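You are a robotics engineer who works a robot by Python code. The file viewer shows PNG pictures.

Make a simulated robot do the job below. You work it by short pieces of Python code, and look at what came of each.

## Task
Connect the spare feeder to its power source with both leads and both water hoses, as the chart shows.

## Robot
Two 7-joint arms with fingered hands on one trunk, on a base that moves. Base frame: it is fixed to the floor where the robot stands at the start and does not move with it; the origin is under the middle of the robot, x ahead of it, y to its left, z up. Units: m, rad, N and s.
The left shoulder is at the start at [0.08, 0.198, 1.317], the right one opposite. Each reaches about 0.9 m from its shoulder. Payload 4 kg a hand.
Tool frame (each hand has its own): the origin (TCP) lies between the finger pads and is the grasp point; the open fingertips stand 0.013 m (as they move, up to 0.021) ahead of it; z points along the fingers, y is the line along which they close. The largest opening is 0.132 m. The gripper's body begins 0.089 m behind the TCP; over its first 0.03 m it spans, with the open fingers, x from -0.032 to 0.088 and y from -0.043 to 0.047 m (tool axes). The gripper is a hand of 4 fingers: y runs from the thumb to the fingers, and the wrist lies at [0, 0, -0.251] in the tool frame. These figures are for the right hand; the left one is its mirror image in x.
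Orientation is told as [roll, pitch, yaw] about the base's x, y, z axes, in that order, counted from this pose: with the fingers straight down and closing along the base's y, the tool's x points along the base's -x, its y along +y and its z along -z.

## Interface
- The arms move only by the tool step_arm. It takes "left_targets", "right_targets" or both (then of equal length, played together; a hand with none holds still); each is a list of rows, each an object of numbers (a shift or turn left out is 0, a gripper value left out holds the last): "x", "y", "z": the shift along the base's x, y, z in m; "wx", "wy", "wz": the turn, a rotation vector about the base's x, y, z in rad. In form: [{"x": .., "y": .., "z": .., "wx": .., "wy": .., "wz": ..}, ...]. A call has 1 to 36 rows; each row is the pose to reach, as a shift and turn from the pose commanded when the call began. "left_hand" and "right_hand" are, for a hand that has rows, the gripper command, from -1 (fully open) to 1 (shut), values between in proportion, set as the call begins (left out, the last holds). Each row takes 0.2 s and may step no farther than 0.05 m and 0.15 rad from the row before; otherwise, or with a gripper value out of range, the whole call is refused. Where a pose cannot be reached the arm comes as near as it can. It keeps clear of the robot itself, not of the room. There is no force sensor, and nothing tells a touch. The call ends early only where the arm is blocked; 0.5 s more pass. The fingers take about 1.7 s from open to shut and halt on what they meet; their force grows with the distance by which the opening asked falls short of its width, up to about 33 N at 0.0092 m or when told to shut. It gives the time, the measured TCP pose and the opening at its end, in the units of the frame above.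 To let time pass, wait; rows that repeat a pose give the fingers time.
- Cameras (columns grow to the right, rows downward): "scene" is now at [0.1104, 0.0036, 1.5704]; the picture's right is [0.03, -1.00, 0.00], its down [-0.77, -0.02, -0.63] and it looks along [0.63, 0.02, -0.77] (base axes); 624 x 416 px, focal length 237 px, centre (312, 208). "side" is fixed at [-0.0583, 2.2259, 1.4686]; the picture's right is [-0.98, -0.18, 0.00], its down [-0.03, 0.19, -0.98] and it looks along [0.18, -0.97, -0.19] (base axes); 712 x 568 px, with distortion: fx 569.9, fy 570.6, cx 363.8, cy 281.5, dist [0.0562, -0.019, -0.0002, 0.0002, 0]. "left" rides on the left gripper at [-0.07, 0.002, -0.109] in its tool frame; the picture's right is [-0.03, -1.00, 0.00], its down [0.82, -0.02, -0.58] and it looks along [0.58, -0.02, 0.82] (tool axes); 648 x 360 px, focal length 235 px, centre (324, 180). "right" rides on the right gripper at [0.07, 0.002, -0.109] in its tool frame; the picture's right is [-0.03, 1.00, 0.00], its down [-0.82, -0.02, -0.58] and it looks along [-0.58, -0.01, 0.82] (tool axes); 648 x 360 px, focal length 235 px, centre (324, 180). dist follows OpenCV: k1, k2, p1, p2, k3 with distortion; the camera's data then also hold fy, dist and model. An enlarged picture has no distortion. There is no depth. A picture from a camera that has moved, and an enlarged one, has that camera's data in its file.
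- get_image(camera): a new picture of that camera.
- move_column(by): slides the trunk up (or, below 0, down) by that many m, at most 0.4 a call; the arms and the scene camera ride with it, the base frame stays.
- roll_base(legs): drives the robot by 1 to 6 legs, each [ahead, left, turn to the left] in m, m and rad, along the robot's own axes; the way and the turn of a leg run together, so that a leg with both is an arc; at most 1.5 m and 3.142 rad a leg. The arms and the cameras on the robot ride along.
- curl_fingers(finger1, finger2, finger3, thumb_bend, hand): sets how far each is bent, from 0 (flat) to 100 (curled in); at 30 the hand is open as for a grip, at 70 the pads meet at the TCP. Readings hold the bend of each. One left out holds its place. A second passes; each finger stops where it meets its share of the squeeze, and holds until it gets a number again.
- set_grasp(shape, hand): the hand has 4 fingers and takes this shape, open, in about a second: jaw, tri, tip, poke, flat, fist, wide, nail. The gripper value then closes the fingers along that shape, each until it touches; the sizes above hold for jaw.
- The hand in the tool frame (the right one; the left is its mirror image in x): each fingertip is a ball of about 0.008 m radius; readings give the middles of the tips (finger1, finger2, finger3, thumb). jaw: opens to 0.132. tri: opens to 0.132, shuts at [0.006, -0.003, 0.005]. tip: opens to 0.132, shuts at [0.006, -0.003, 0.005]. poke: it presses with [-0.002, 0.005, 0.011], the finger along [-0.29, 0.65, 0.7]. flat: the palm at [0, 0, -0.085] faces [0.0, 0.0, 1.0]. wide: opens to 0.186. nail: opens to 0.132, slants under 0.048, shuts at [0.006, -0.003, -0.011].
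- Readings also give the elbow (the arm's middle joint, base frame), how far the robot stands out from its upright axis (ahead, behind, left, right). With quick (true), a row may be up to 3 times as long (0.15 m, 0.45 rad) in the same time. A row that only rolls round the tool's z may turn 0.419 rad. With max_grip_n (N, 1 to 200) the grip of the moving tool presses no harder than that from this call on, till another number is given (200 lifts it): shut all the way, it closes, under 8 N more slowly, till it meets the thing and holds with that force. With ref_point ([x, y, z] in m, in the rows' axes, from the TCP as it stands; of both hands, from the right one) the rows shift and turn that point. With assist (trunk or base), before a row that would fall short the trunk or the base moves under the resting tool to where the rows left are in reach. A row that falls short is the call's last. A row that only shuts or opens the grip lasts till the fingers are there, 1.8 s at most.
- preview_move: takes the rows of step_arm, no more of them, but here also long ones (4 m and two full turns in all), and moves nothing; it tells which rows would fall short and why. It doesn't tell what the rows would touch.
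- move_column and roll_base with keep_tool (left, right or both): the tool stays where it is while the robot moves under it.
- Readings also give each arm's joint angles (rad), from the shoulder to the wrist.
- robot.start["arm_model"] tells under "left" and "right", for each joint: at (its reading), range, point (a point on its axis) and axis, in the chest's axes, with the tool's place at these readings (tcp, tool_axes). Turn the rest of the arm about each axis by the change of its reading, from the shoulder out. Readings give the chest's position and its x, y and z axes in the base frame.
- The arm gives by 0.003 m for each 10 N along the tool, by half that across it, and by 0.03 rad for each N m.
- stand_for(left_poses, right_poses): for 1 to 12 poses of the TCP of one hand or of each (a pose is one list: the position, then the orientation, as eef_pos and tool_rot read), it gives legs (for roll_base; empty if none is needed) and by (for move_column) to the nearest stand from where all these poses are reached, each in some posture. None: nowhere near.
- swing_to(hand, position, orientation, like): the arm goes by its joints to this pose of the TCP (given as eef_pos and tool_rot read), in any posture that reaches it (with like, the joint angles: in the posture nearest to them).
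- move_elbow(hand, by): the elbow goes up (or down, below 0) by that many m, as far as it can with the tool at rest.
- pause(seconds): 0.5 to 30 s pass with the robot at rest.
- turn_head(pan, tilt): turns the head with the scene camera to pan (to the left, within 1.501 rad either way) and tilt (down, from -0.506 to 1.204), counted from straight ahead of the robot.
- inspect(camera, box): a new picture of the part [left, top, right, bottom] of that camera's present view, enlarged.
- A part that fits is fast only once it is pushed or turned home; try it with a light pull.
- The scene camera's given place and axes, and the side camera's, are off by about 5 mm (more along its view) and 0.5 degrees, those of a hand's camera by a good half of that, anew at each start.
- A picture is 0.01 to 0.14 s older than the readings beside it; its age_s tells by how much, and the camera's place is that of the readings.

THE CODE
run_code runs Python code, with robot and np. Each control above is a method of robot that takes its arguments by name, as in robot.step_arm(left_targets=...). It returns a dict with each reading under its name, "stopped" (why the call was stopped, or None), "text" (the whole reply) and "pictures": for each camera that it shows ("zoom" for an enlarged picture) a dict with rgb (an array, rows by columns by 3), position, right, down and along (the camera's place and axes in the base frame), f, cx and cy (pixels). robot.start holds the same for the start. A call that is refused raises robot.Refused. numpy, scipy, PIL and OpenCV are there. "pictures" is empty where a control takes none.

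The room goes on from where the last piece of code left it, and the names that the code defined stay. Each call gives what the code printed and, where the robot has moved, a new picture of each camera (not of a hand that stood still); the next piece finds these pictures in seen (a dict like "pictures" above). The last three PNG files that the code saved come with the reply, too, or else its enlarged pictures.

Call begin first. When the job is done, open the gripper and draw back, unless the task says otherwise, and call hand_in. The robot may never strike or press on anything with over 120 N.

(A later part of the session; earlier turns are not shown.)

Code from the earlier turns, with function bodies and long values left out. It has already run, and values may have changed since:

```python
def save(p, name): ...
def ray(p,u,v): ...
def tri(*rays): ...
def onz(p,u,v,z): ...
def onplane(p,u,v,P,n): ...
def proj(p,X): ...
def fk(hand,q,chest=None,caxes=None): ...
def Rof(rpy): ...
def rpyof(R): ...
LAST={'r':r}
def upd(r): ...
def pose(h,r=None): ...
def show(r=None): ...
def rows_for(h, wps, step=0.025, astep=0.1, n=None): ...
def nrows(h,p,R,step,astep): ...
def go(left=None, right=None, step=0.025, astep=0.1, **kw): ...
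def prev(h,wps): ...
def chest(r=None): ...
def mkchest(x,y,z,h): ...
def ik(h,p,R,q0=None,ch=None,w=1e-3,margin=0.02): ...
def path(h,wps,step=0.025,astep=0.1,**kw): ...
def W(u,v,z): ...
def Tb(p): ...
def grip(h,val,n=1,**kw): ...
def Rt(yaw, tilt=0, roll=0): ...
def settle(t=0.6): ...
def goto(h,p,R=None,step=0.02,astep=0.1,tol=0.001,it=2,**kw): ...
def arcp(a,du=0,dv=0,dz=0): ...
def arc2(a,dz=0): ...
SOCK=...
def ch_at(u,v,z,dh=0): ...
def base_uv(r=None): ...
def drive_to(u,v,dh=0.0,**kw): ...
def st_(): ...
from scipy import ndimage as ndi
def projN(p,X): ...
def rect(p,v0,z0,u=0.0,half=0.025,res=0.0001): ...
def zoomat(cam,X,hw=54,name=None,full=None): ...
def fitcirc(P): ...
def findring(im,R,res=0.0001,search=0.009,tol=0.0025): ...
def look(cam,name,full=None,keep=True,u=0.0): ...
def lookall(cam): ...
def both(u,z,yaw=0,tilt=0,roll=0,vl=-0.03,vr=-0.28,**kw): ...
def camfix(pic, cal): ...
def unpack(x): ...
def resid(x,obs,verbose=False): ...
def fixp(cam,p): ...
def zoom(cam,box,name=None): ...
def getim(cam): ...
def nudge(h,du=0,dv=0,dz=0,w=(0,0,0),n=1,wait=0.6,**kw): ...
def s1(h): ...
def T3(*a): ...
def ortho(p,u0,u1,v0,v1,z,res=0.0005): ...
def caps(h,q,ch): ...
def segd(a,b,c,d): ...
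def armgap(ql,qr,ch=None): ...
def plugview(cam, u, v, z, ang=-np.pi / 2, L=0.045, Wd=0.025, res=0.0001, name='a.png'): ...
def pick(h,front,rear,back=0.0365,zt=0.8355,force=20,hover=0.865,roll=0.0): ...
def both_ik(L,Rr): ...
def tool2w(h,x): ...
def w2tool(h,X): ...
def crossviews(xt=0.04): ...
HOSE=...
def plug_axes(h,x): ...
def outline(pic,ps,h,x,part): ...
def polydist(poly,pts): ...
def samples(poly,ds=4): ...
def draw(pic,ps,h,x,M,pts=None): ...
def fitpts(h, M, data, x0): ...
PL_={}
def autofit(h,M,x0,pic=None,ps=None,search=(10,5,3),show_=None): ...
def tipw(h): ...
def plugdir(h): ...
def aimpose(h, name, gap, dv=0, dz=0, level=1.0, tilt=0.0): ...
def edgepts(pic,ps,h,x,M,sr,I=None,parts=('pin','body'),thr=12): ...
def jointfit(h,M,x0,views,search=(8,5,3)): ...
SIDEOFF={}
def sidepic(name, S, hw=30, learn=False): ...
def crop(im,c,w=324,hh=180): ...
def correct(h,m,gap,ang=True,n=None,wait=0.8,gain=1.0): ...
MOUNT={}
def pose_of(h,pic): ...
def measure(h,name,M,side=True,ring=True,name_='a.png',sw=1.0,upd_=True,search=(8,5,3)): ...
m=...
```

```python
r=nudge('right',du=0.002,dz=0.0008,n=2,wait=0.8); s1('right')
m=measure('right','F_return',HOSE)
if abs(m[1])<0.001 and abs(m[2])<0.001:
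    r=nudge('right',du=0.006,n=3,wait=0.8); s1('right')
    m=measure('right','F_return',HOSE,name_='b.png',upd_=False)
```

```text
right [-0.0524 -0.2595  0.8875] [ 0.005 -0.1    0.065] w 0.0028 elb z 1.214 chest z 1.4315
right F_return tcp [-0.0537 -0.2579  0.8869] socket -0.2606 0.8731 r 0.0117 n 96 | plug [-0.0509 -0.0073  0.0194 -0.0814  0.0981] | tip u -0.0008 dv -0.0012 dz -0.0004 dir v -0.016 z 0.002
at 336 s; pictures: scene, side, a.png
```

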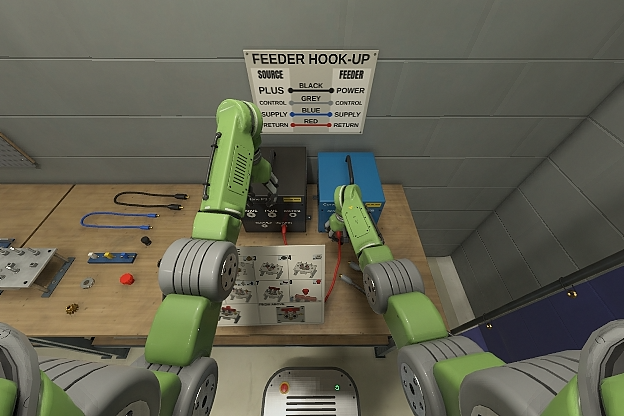

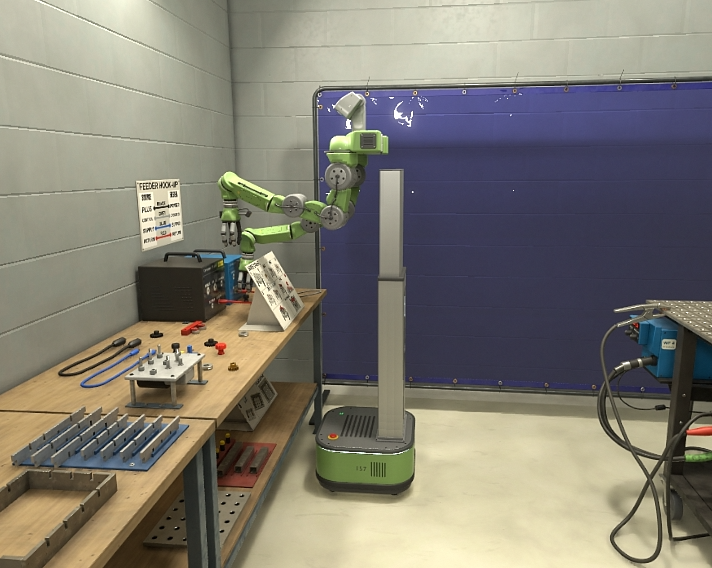

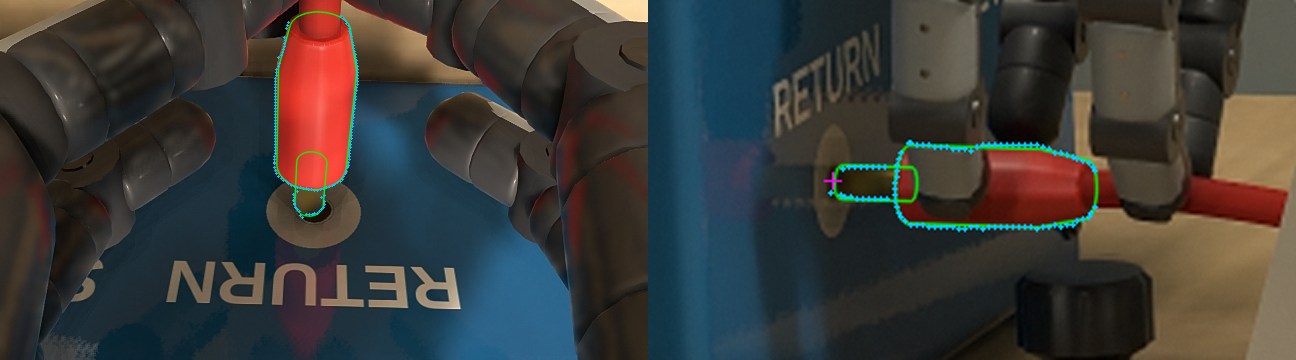

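```python
r=nudge('right',du=0.0003,dv=0.0009,dz=0.0002,n=1,wait=0.8); s1('right')
m=measure('right','F_return',HOSE)
r=nudge('right',du=0.005,n=3,wait=0.8); s1('right')
m=measure('right','F_return',HOSE,name_='b.png',upd_=False)
if m[0]>0.003 and abs(m[1])<0.001:
    r=nudge('right',du=0.0105-m[0],n=3,wait=0.8); s1('right')
    m=measure('right','F_return',HOSE,name_='c.png',upd_=False)
```

```text
right [-0.0523 -0.2583  0.8892] [ 0.005 -0.1    0.065] w 0.0028 elb z 1.212 chest z 1.4315
right F_return tcp [-0.0516 -0.2564  0.8871] socket -0.2602 0.8732 r 0.0116 n 92 | plug [-0.0502 -0.0072  0.0186 -0.0814  0.0975] | tip u 0.0006 dv 0.0000 dz 0.0005 dir v -0.015 z 0.003
right [-0.048  -0.2596  0.8874] [ 0.005 -0.1    0.065] w 0.0028 elb z 1.213 chest z 1.4315
right F_return tcp [-0.0477 -0.2567  0.8867] socket -0.2599 0.8731 r 0.0116 n 89 | plug [-0.0496 -0.0065  0.0185 -0.0716  0.0996] | tip u 0.0037 dv 0.0002 dz 0.0001 dir v -0.004 z 0.000
right [-0.0421 -0.2596  0.8869] [ 0.004 -0.096  0.064] w 0.0023 elb z 1.220 chest z 1.4322
right F_return tcp [-0.0437 -0.2583  0.8876] socket -0.2620 0.8725 r 0.0118 n 87 | plug [-0.0504 -0.0064  0.0197 -0.0693  0.0901] | tip u 0.0086 dv 0.0008 dz 0.0002 dir v -0.004 z 0.005
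at 340 s; pictures: scene, right, side, a.png, b.png, c.png
```

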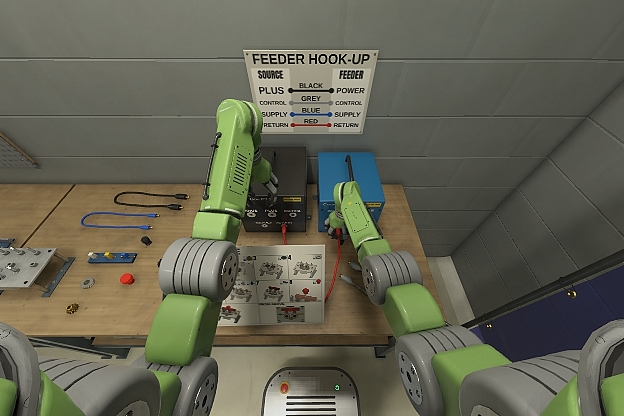

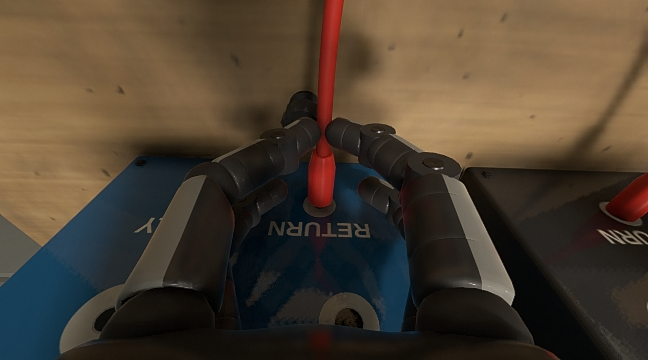

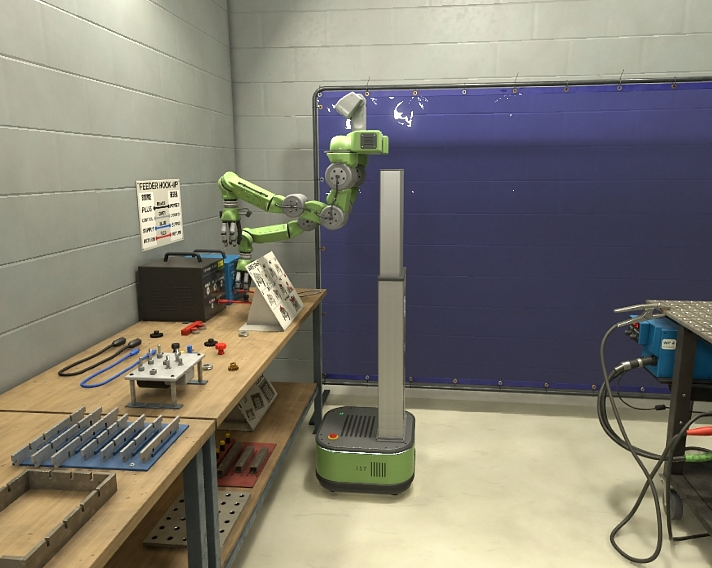

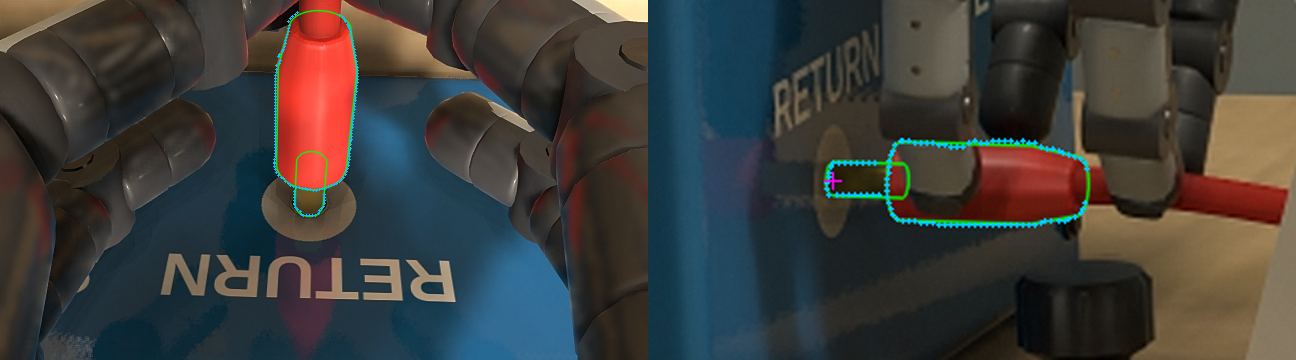

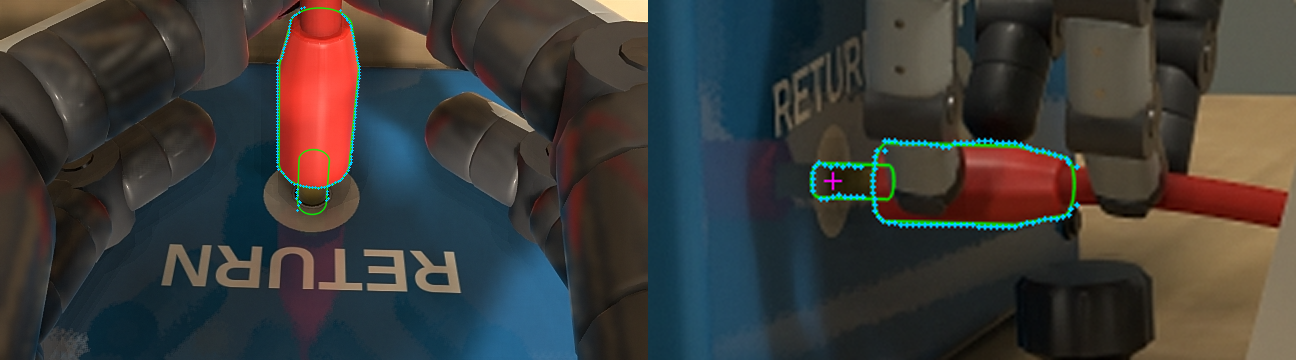

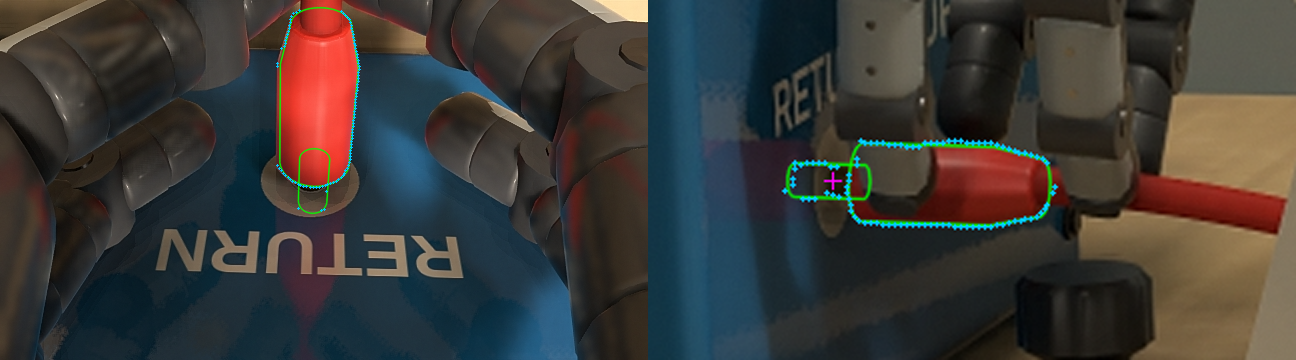

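```python
r=grip('right',0.45); r=settle(1.0); s1('right')
m=measure('right','F_return',HOSE,name_='a.png',upd_=False)
tipu=m[0]
if tipu>0.006:
    v,z=SOCK['F_return']
    r=goto('right',W(tipu-0.015-0.037,v-0.0008,z+0.0045),Rt(0,0.03),step=0.003,astep=0.03); s1('right')
    PL_['right']=np.array([-0.052,0.0,0.005,0,0.03])
    m=measure('right','F_return',HOSE,name_='b.png',search=(12,8,5,3))
```

```text
right [-0.0407 -0.258   0.8889] [ 0.003 -0.098  0.068] w 0.0379 elb z 1.220 chest z 1.4319
right F_return tcp [-0.0406 -0.2569  0.8882] socket -0.2608 0.8737 r 0.0117 n 87 | plug [-0.0474 -0.0064  0.0194 -0.0655  0.0719] | tip u 0.0088 dv 0.0008 dz 0.0001 dir v 0.000 z 0.031
right [-0.0428 -0.2604  0.8768] [ 0.003 -0.033  0.002] w 0.0379 elb z 1.228 chest z 1.4319
right F_return tcp [-0.0424 -0.2607  0.8762] socket -0.2618 0.8732 r 0.0116 n 87 | plug [-0.0509 -0.0003  0.0046  0.0015  0.0057] | tip u 0.0086 dv 0.0007 dz 0.0001 dir v 0.001 z 0.028
at 344 s; pictures: scene, right, side, a.png, b.png
```

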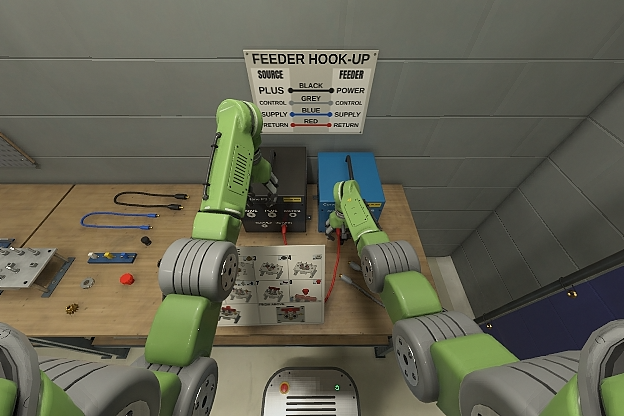

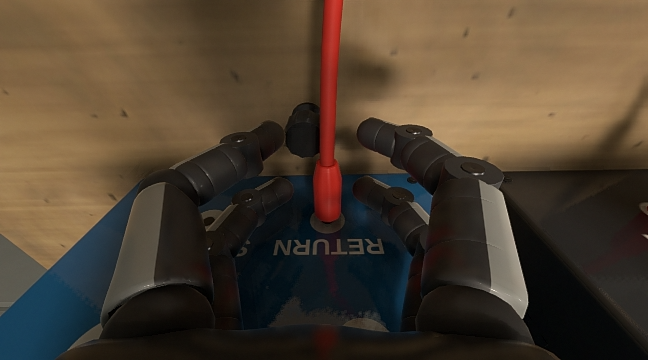

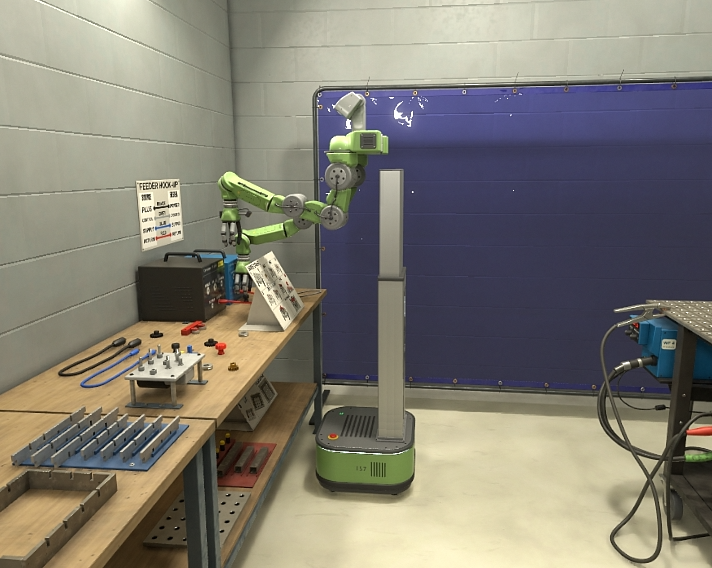

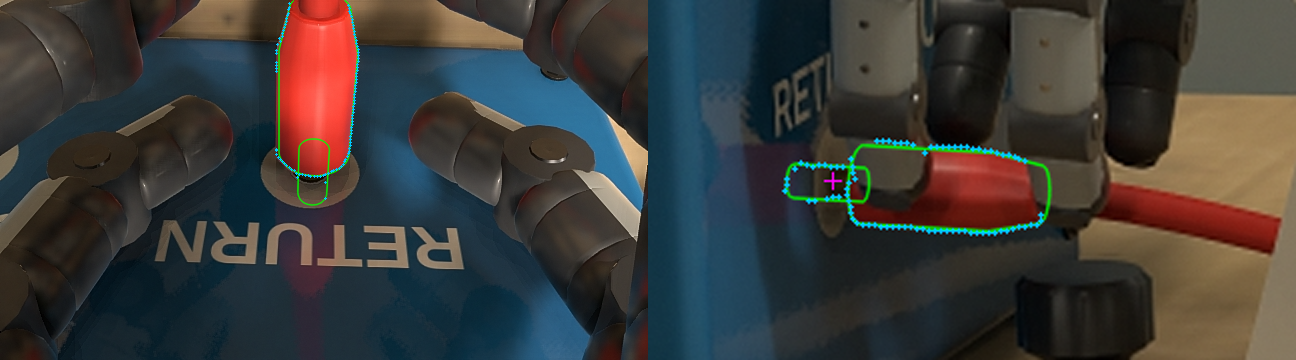

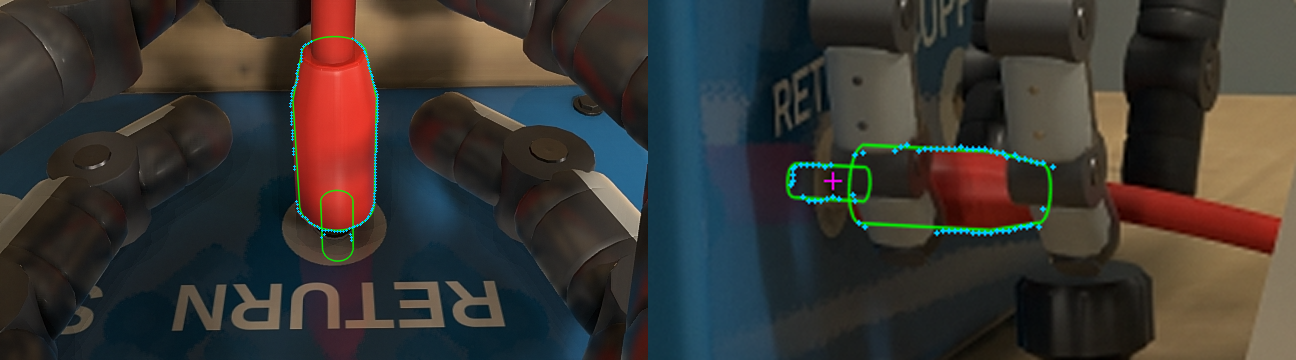

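```python
MOUNT['right']=(np.array([0.0713,0.0016,-0.108]),MOUNT['right'][1]); MOUNT['left']=(np.array([-0.0659,0.0018,-0.1016]),MOUNT['left'][1])
r=nudge('right',dv=0.0016,dz=0.0005,wait=0.5)
r=grip('right',1.0,max_grip_n=20); r=settle(0.6); s1('right'); print(r['right_fingertips'])
PL_['right']=np.array([-0.050,0.0,0.005,0,0.02])
m=measure('right','F_return',HOSE,name_='a.png')
def pushhome(h,name,M,first,maxextra=0.014,side=True):
    r=nudge(h,du=first,n=max(2,int(first/0.002)),wait=0.6); s1(h)
    m=measure(h,name,M,name_='b.png',upd_=False,side=side); ex=0
    while m[0]<M['Lp']-0.0012 and ex<maxextra:
        r=nudge(h,du=0.002,n=1,wait=0.6); ex+=0.002; s1(h)
        m=measure(h,name,M,name_='c.png',upd_=False,side=side)
        if r.get('stopped'): break
    return m,ex
m,ex=pushhome('right','F_return',HOSE,0.006,maxextra=0.0079)
print(ex,LAST['r']['right_fingertips'])
```

```text
right [-0.0418 -0.2599  0.8777] [ 0.004 -0.034  0.   ] w 0.0045 elb z 1.229 chest z 1.4319
[[0.018, 0.0109, 0.0066], [-0.0179, 0.0142, 0.0036], [-0.0172, -0.0132, 0.0055], [0.018, -0.0088, 0.0064]]
right F_return tcp [-0.0417 -0.2605  0.8775] socket -0.2618 0.8728 r 0.0117 n 86 | plug [-0.0503 -0.0005  0.0062 -0.0044 -0.0216] | tip u 0.0087 dv 0.0007 dz 0.0002 dir v -0.006 z 0.057
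right [-0.0421 -0.2599  0.8785] [ 0.003 -0.029 -0.001] w 0.0045 elb z 1.231 chest z 1.4322
right F_return tcp [-0.0418 -0.2592  0.877 ] socket -0.2605 0.8723 r 0.0117 n 86 | plug [-0.0504 -0.0005  0.0058 -0.0054 -0.0455] | tip u 0.0087 dv 0.0008 dz 0.0004 dir v -0.005 z 0.077
right [-0.0418 -0.2597  0.8781] [ 0.006 -0.026 -0.002] w 0.0045 elb z 1.235 chest z 1.4323
right F_return tcp [-0.0405 -0.2594  0.8768] socket -0.2610 0.8733 r 0.0117 n 87 | plug [-0.0494 -0.0008  0.0045 -0.0105 -0.0503] | tip u 0.0090 dv 0.0007 dz 0.0002 dir v -0.014 z 0.077
right [-0.0412 -0.2581  0.877 ] [ 0.004 -0.024 -0.004] w 0.0045 elb z 1.234 chest z 1.4328
right F_return tcp [-0.0409 -0.2589  0.8758] socket -0.2605 0.8720 r 0.0117 n 87 | plug [-0.0497 -0.0008  0.0044 -0.0095 -0.0649] | tip u 0.0088 dv 0.0008 dz 0.0006 dir v -0.011 z 0.089
right [-0.041  -0.2584  0.8772] [ 0.004 -0.02  -0.001] w 0.0045 elb z 1.238 chest z 1.4328
right F_return tcp [-0.0399 -0.2586  0.8767] socket -0.2601 0.8734 r 0.0117 n 87 | plug [-0.049  -0.0007  0.004  -0.0097 -0.0618] | tip u 0.0091 dv 0.0008 dz 0.0004 dir v -0.012 z 0.083
right [-0.0418 -0.2602  0.876 ] [ 0.005 -0.019 -0.002] w 0.0045 elb z 1.238 chest z 1.4331
right F_return tcp [-0.0398 -0.2589  0.8756] socket -0.2602 0.8725 r 0.0117 n 87 | plug [-0.0489 -0.0005  0.0038 -0.0082 -0.0608] | tip u 0.0092 dv 0.0008 dz 0.0003 dir v -0.011 z 0.081
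0.008 [[0.0177, 0.0117, 0.0067], [-0.0179, 0.0142, 0.0036], [-0.0184, -0.0121, 0.0038], [0.018, -0.0088, 0.0064]]
at 354 s; pictures: scene, right, left, side, a.png, b.png, c.png
```

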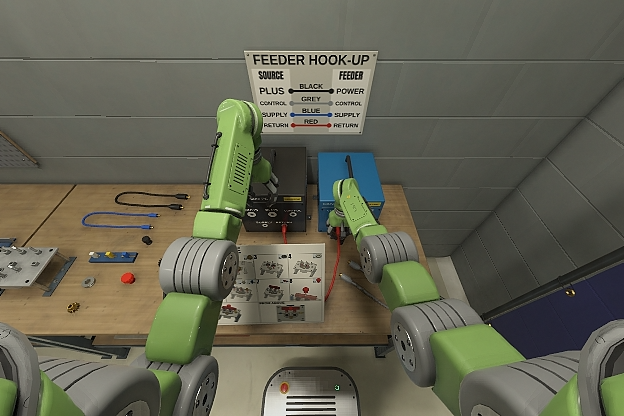

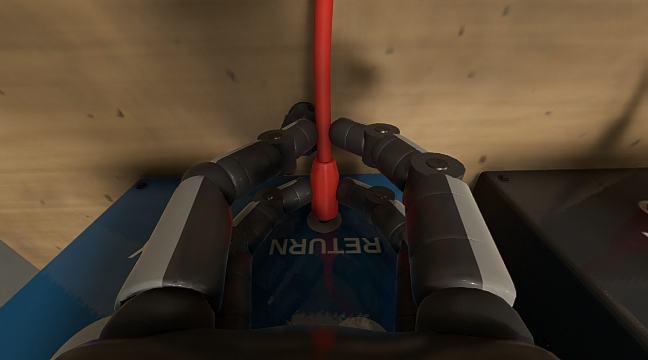

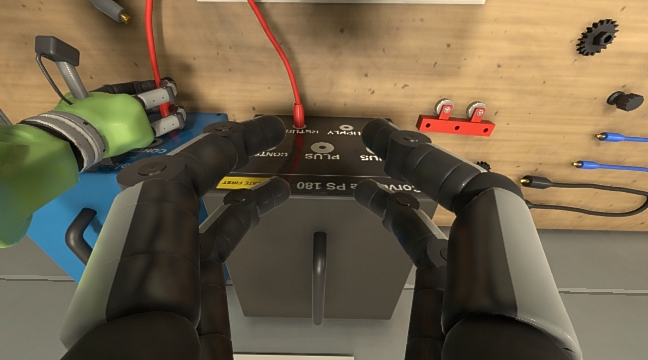

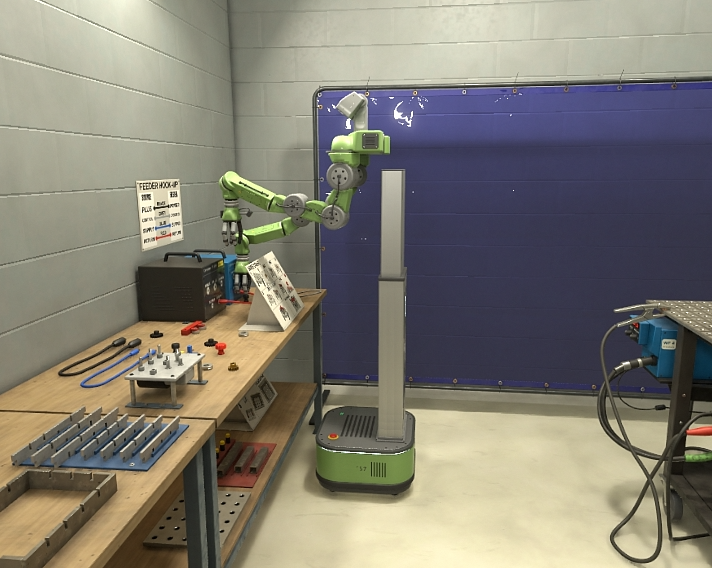

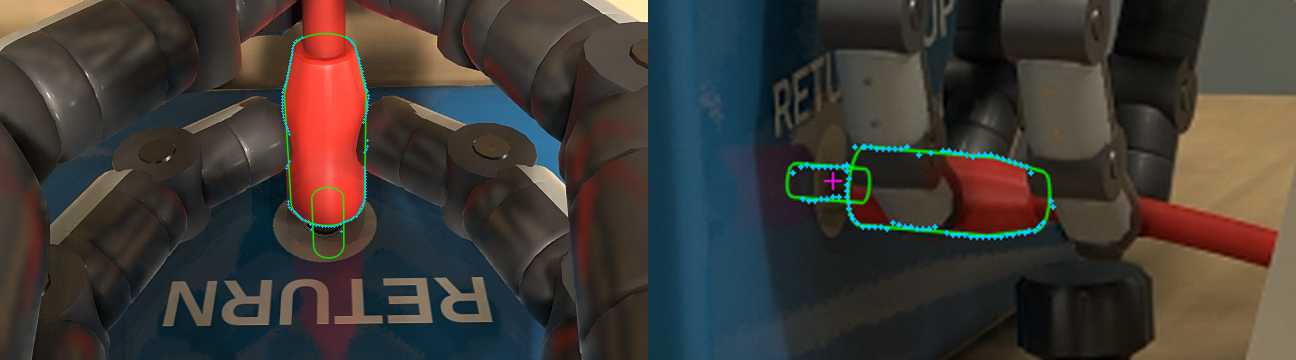

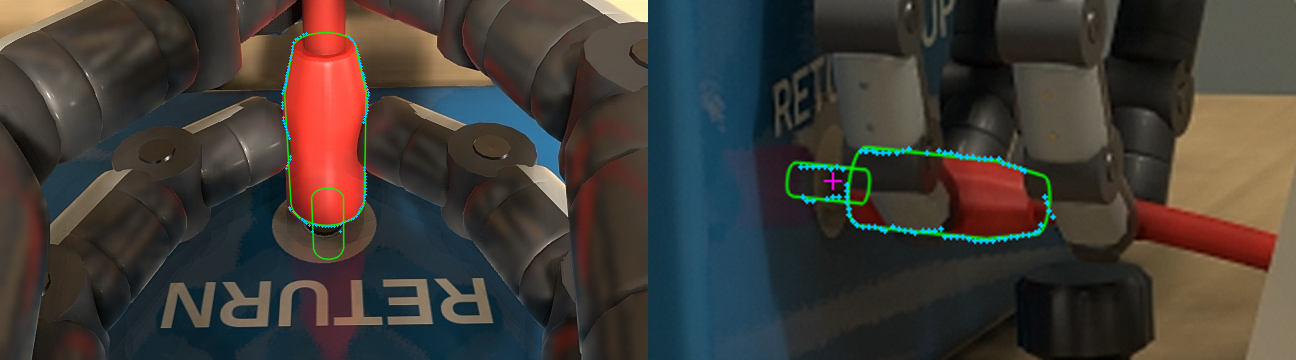

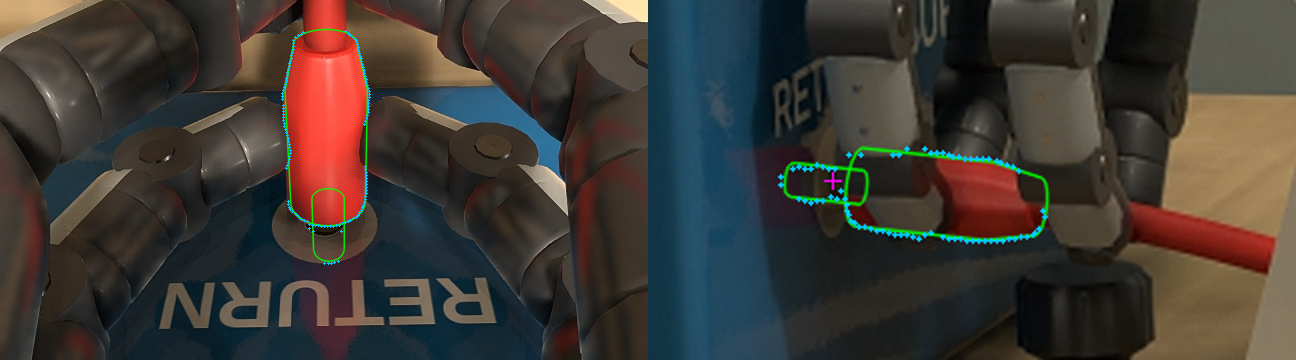

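```python
r=nudge('right',du=-0.013,n=5,wait=0.6); s1('right')
m=measure('right','F_return',HOSE,name_='a.png')
def level(h,m,gain=1.0,dv=True):
    # turn about the socket's mouth so the plug lies along u
    t,a,b,c=plug_axes(h,PL_[h]); ref=pose(h)[1]@(t-a*max(m[0],0)*0.5)
    return nudge(h,0,-m[1]*dv,-(m[2]-m[4]*m[0]*0.5),w=np.array([0,m[4],-m[3]])*gain,n=3,wait=0.8,ref_point=[float(x) for x in ref])
print(m)
r=nudge('right',dz=0.0025,dv=-0.0008,w=(0,0.02,0),n=3,wait=0.8); s1('right')
m=measure('right','F_return',HOSE,name_='b.png')
```

```text
right [-0.042  -0.2595  0.8791] [ 0.005 -0.031  0.   ] w 0.0045 elb z 1.231 chest z 1.4326
right F_return tcp [-0.0406 -0.2596  0.8774] socket -0.2610 0.8736 r 0.0116 n 87 | plug [-0.0496 -0.0008  0.0054 -0.014  -0.028 ] | tip u 0.0092 dv 0.0006 dz 0.0002 dir v -0.014 z 0.064
(np.float64(0.009174095936880506), np.float64(0.0006268722427617002), np.float64(0.00022294865317951107), np.float64(-0.013721891518665685), np.float64(0.06428687311505434))
right [-0.0425 -0.2614  0.8795] [ 0.003 -0.013  0.   ] w 0.0044 elb z 1.236 chest z 1.4326
right F_return tcp [-0.0415 -0.2586  0.8789] socket -0.2590 0.8728 r 0.0117 n 87 | plug [-0.0503  0.0002  0.006   0.0049 -0.0436] | tip u 0.0088 dv 0.0007 dz 0.0008 dir v 0.005 z 0.055
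at 357 s; pictures: scene, left, side, a.png, b.png
```

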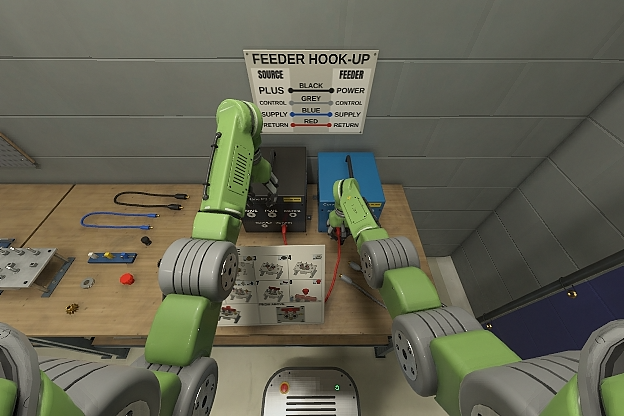

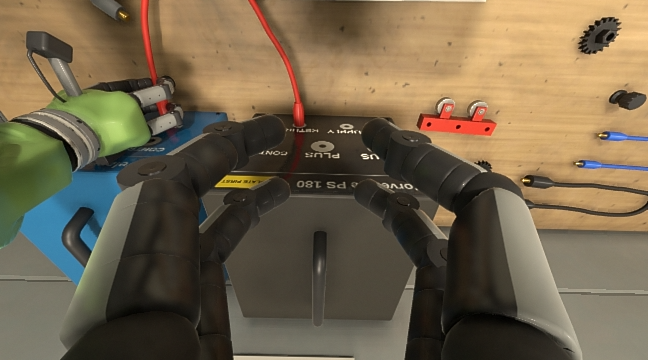

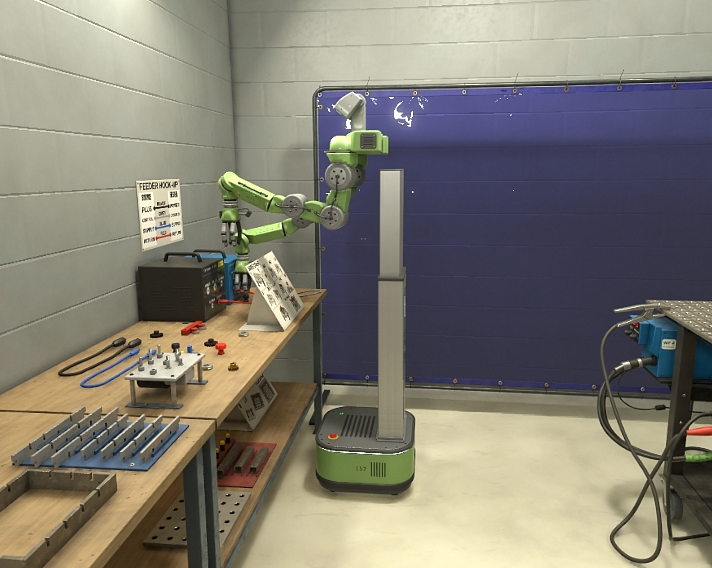

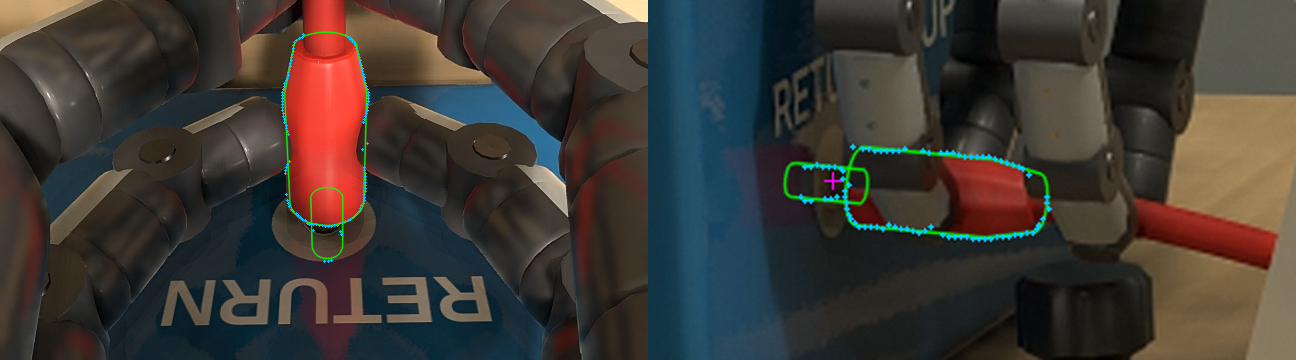

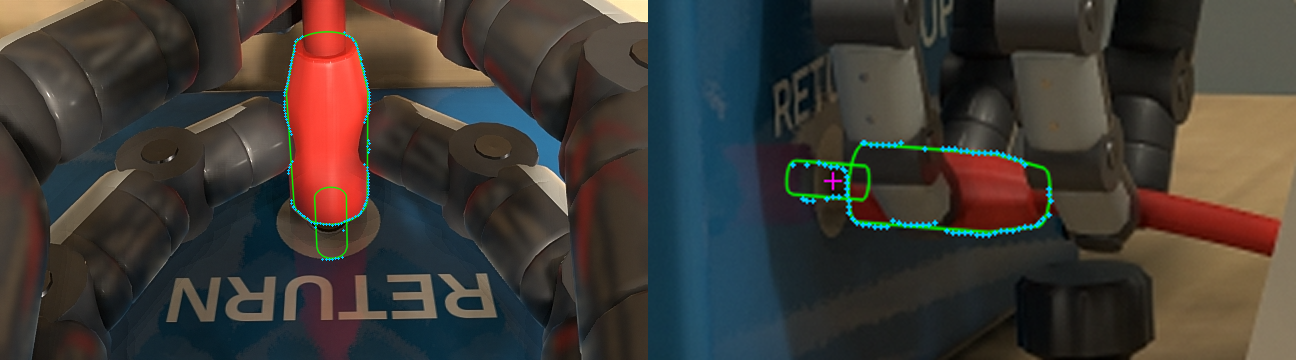

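```python
r=upd(robot.curl_fingers(hand='right',finger1=60,thumb_bend=60)); r=settle(0.5); print(r['right_fingertips'])
m=measure('right','F_return',HOSE,name_='a.png')
r=nudge('right',dz=0.001,n=1,wait=0.8); s1('right')
m=measure('right','F_return',HOSE,name_='b.png')
```

```text
[[0.018, 0.0235, 0.0053], [-0.0183, 0.015, 0.005], [-0.0179, -0.012, 0.0052], [0.0183, -0.0241, 0.0045]]
right F_return tcp [-0.0413 -0.259   0.8793] socket -0.2589 0.8728 r 0.0117 n 87 | plug [-0.05    0.0008  0.006   0.0158 -0.0503] | tip u 0.0088 dv 0.0008 dz 0.0011 dir v 0.016 z 0.063
right [-0.0415 -0.2595  0.8804] [ 0.003 -0.013 -0.002] w 0.0331 elb z 1.236 chest z 1.4327
right F_return tcp [-0.0422 -0.2601  0.8792] socket -0.2610 0.8713 r 0.0118 n 87 | plug [-0.0506 -0.0001  0.007  -0.0105 -0.0457] | tip u 0.0085 dv 0.0007 dz 0.0015 dir v -0.012 z 0.058
at 360 s; pictures: scene, right, side, a.png, b.png
```

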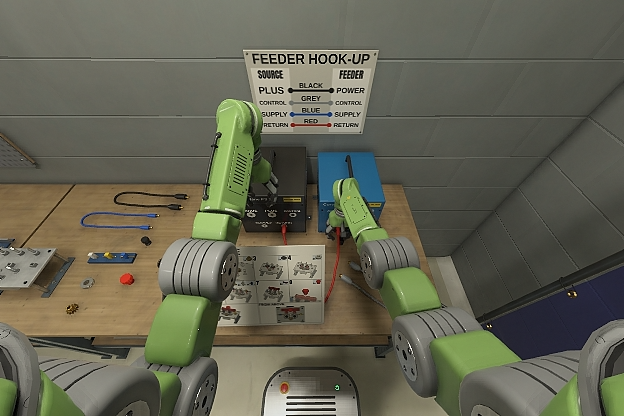

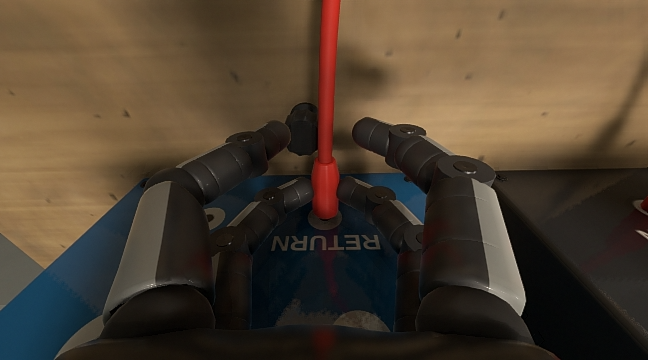

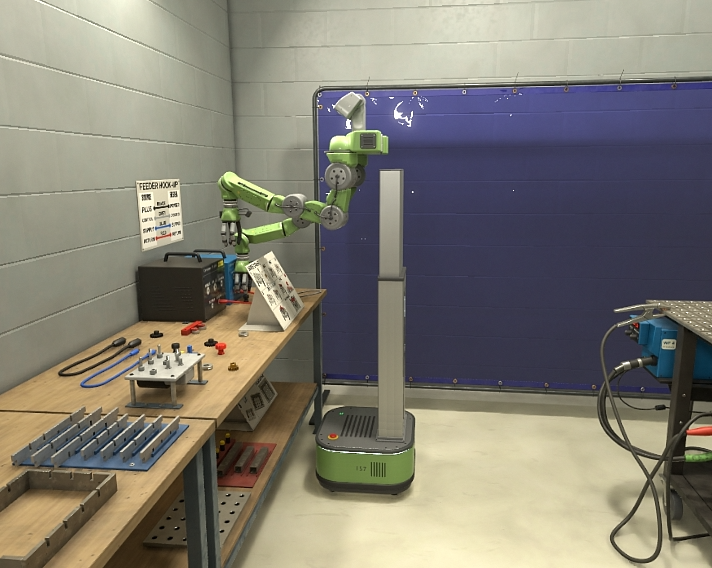

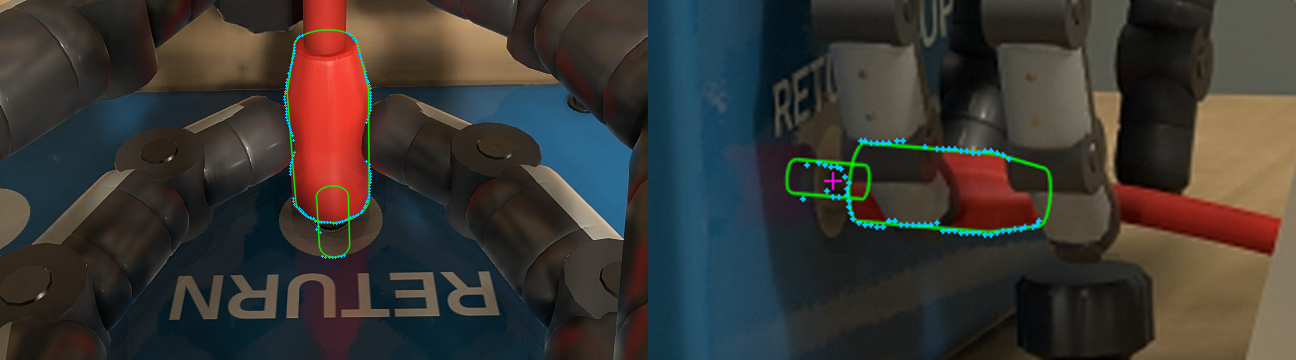

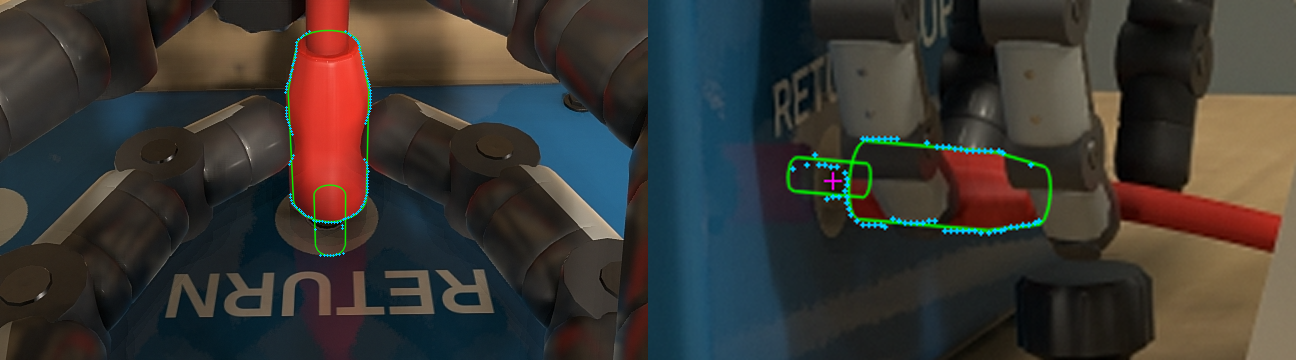

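```python
def edgepts(pic,ps,h,x,M,sr,I=None,parts=('pin','body'),thr=12):
    if I is None: I=ndi.gaussian_filter(np.asarray(pic['rgb']).astype(float),(1,1,0))
    H_,W_=I.shape[:2]
    def samp(Q): return np.stack([ndi.map_coordinates(I[...,k],(Q[:,1]-0.5,Q[:,0]-0.5),order=1,mode='nearest') for k in range(3)],1)
    body=outline(pic,ps,h,x,M['body']); out={}
    t=Tb(ps[0]+ps[1]@x[:3])
    for part in parts:
        if part=='pin' and t[0]>0.002 and abs(t[0])<0.03 and t[2]<0.97 and -0.42<t[1]<0.13: continue
        pts=[]
        for p,n in samples(outline(pic,ps,h,x,M[part]),3):
            if part=='pin' and polydist(body,p[None])[0]<4: continue
            if not(sr<p[0]<W_-sr and sr<p[1]<H_-sr): continue
            s=np.arange(-sr-1,sr+1.01,0.25); C=samp(p+s[:,None]*n); Cn=C/(C.sum(1,keepdims=True)+30)*300
            g=np.linalg.norm(C[8:]-C[:-8],axis=1)+2*np.linalg.norm(Cn[8:]-Cn[:-8],axis=1); k=g.argmax()
            if g[k]>thr and 0<k<len(g)-1:
                q=p+s[k+4]*n
                if part=='body' and M.get('col') and not M['col'](samp((q-3*n)[None])[0]): continue
                pts.append(q)
        if pts: out[part]=np.array(pts)
    return out
HOSE['col']=lambda c: c[0]>1.7*c[1] and c[0]>1.7*c[2]
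r=grip('right',1.0,max_grip_n=20); r=settle(0.6); s1('right'); print(r['right_fingertips'])
PL_['right'][4]=-0.01
m=measure('right','F_return',HOSE,name_='a.png')
```

```text
right [-0.0416 -0.2593  0.8807] [ 0.003 -0.013 -0.002] w 0.0069 elb z 1.236 chest z 1.4327
[[0.018, 0.013, 0.0057], [-0.0173, 0.0172, 0.0049], [-0.0176, -0.0143, 0.0054], [0.0185, -0.0095, 0.0059]]
right F_return tcp [-0.0423 -0.2598  0.8795] socket -0.2610 0.8713 r 0.0118 n 87 | plug [-0.0507 -0.0003  0.0076 -0.009  -0.0552] | tip u 0.0085 dv 0.0009 dz 0.0013 dir v -0.011 z 0.068
at 361 s; pictures: scene, right, side, a.png
```

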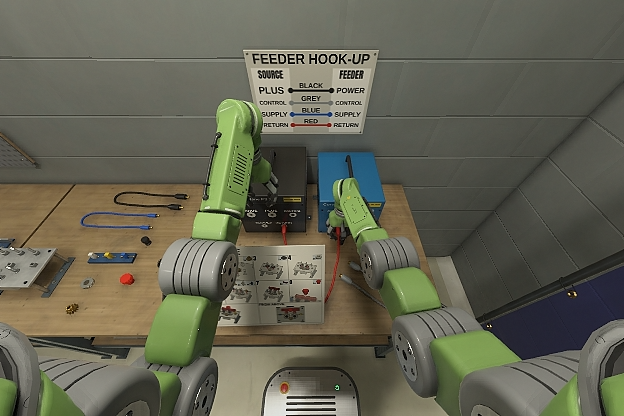

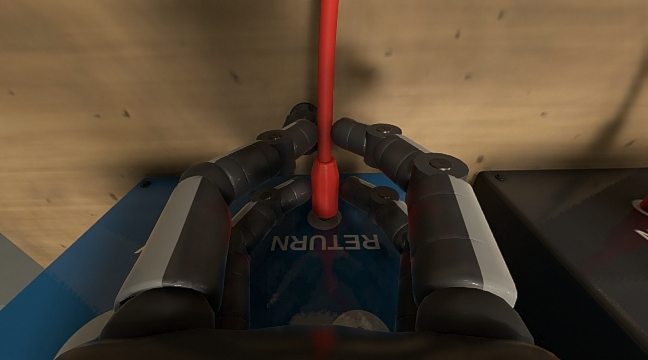

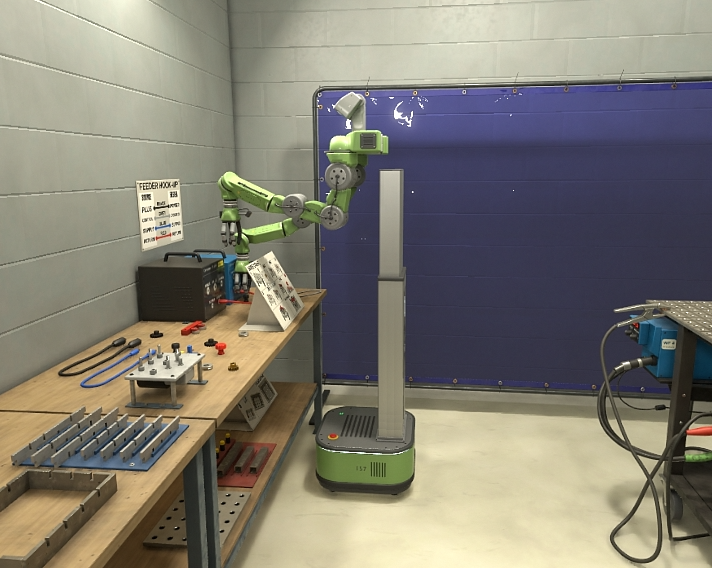

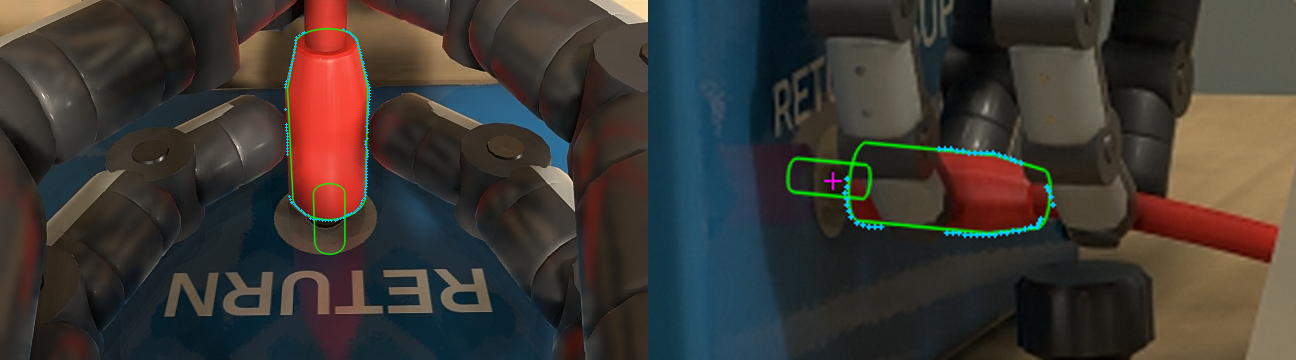

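```python
r=grip('right',1.0,max_grip_n=25); r=settle(1.0); s1('right'); print(r['right_fingertips'])
t,a,b,c=plug_axes('right',PL_['right']); ref=pose('right')[1]@(t-a*0.006)
r=nudge('right',dv=-0.0003,w=(0,0.025,0),n=2,wait=0.8,ref_point=[float(x) for x in ref]); s1('right')
m=measure('right','F_return',HOSE,name_='a.png',sw=2)
r=nudge('right',du=0.006,n=3,wait=0.6); s1('right')
m=measure('right','F_return',HOSE,name_='b.png',sw=2)
```

```text
right [-0.043  -0.2595  0.8816] [ 0.003 -0.013 -0.002] w 0.0007 elb z 1.236 chest z 1.4327
[[0.0184, 0.012, 0.0058], [-0.0179, 0.014, 0.0035], [-0.0174, -0.0103, 0.0046], [0.0175, -0.0072, 0.0077]]
right [-0.0428 -0.2607  0.8825] [ 0.003  0.017 -0.   ] w 0.0007 elb z 1.241 chest z 1.4327
right F_return tcp [-0.041  -0.2616  0.8812] socket -0.2618 0.8727 r 0.0117 n 87 | plug [-0.05    0.0004  0.0076 -0.0095 -0.0557] | tip u 0.0088 dv 0.0005 dz 0.0001 dir v -0.011 z 0.037
right [-0.0413 -0.2599  0.8822] [ 0.003  0.024 -0.001] w 0.0007 elb z 1.242 chest z 1.4302
right F_return tcp [-0.0403 -0.2598  0.8814] socket -0.2603 0.8730 r 0.0117 n 87 | plug [-0.0498  0.      0.0072 -0.018  -0.0728] | tip u 0.0093 dv 0.0004 dz 0.0003 dir v -0.022 z 0.053
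at 366 s; pictures: scene, right, side, a.png, b.png
```

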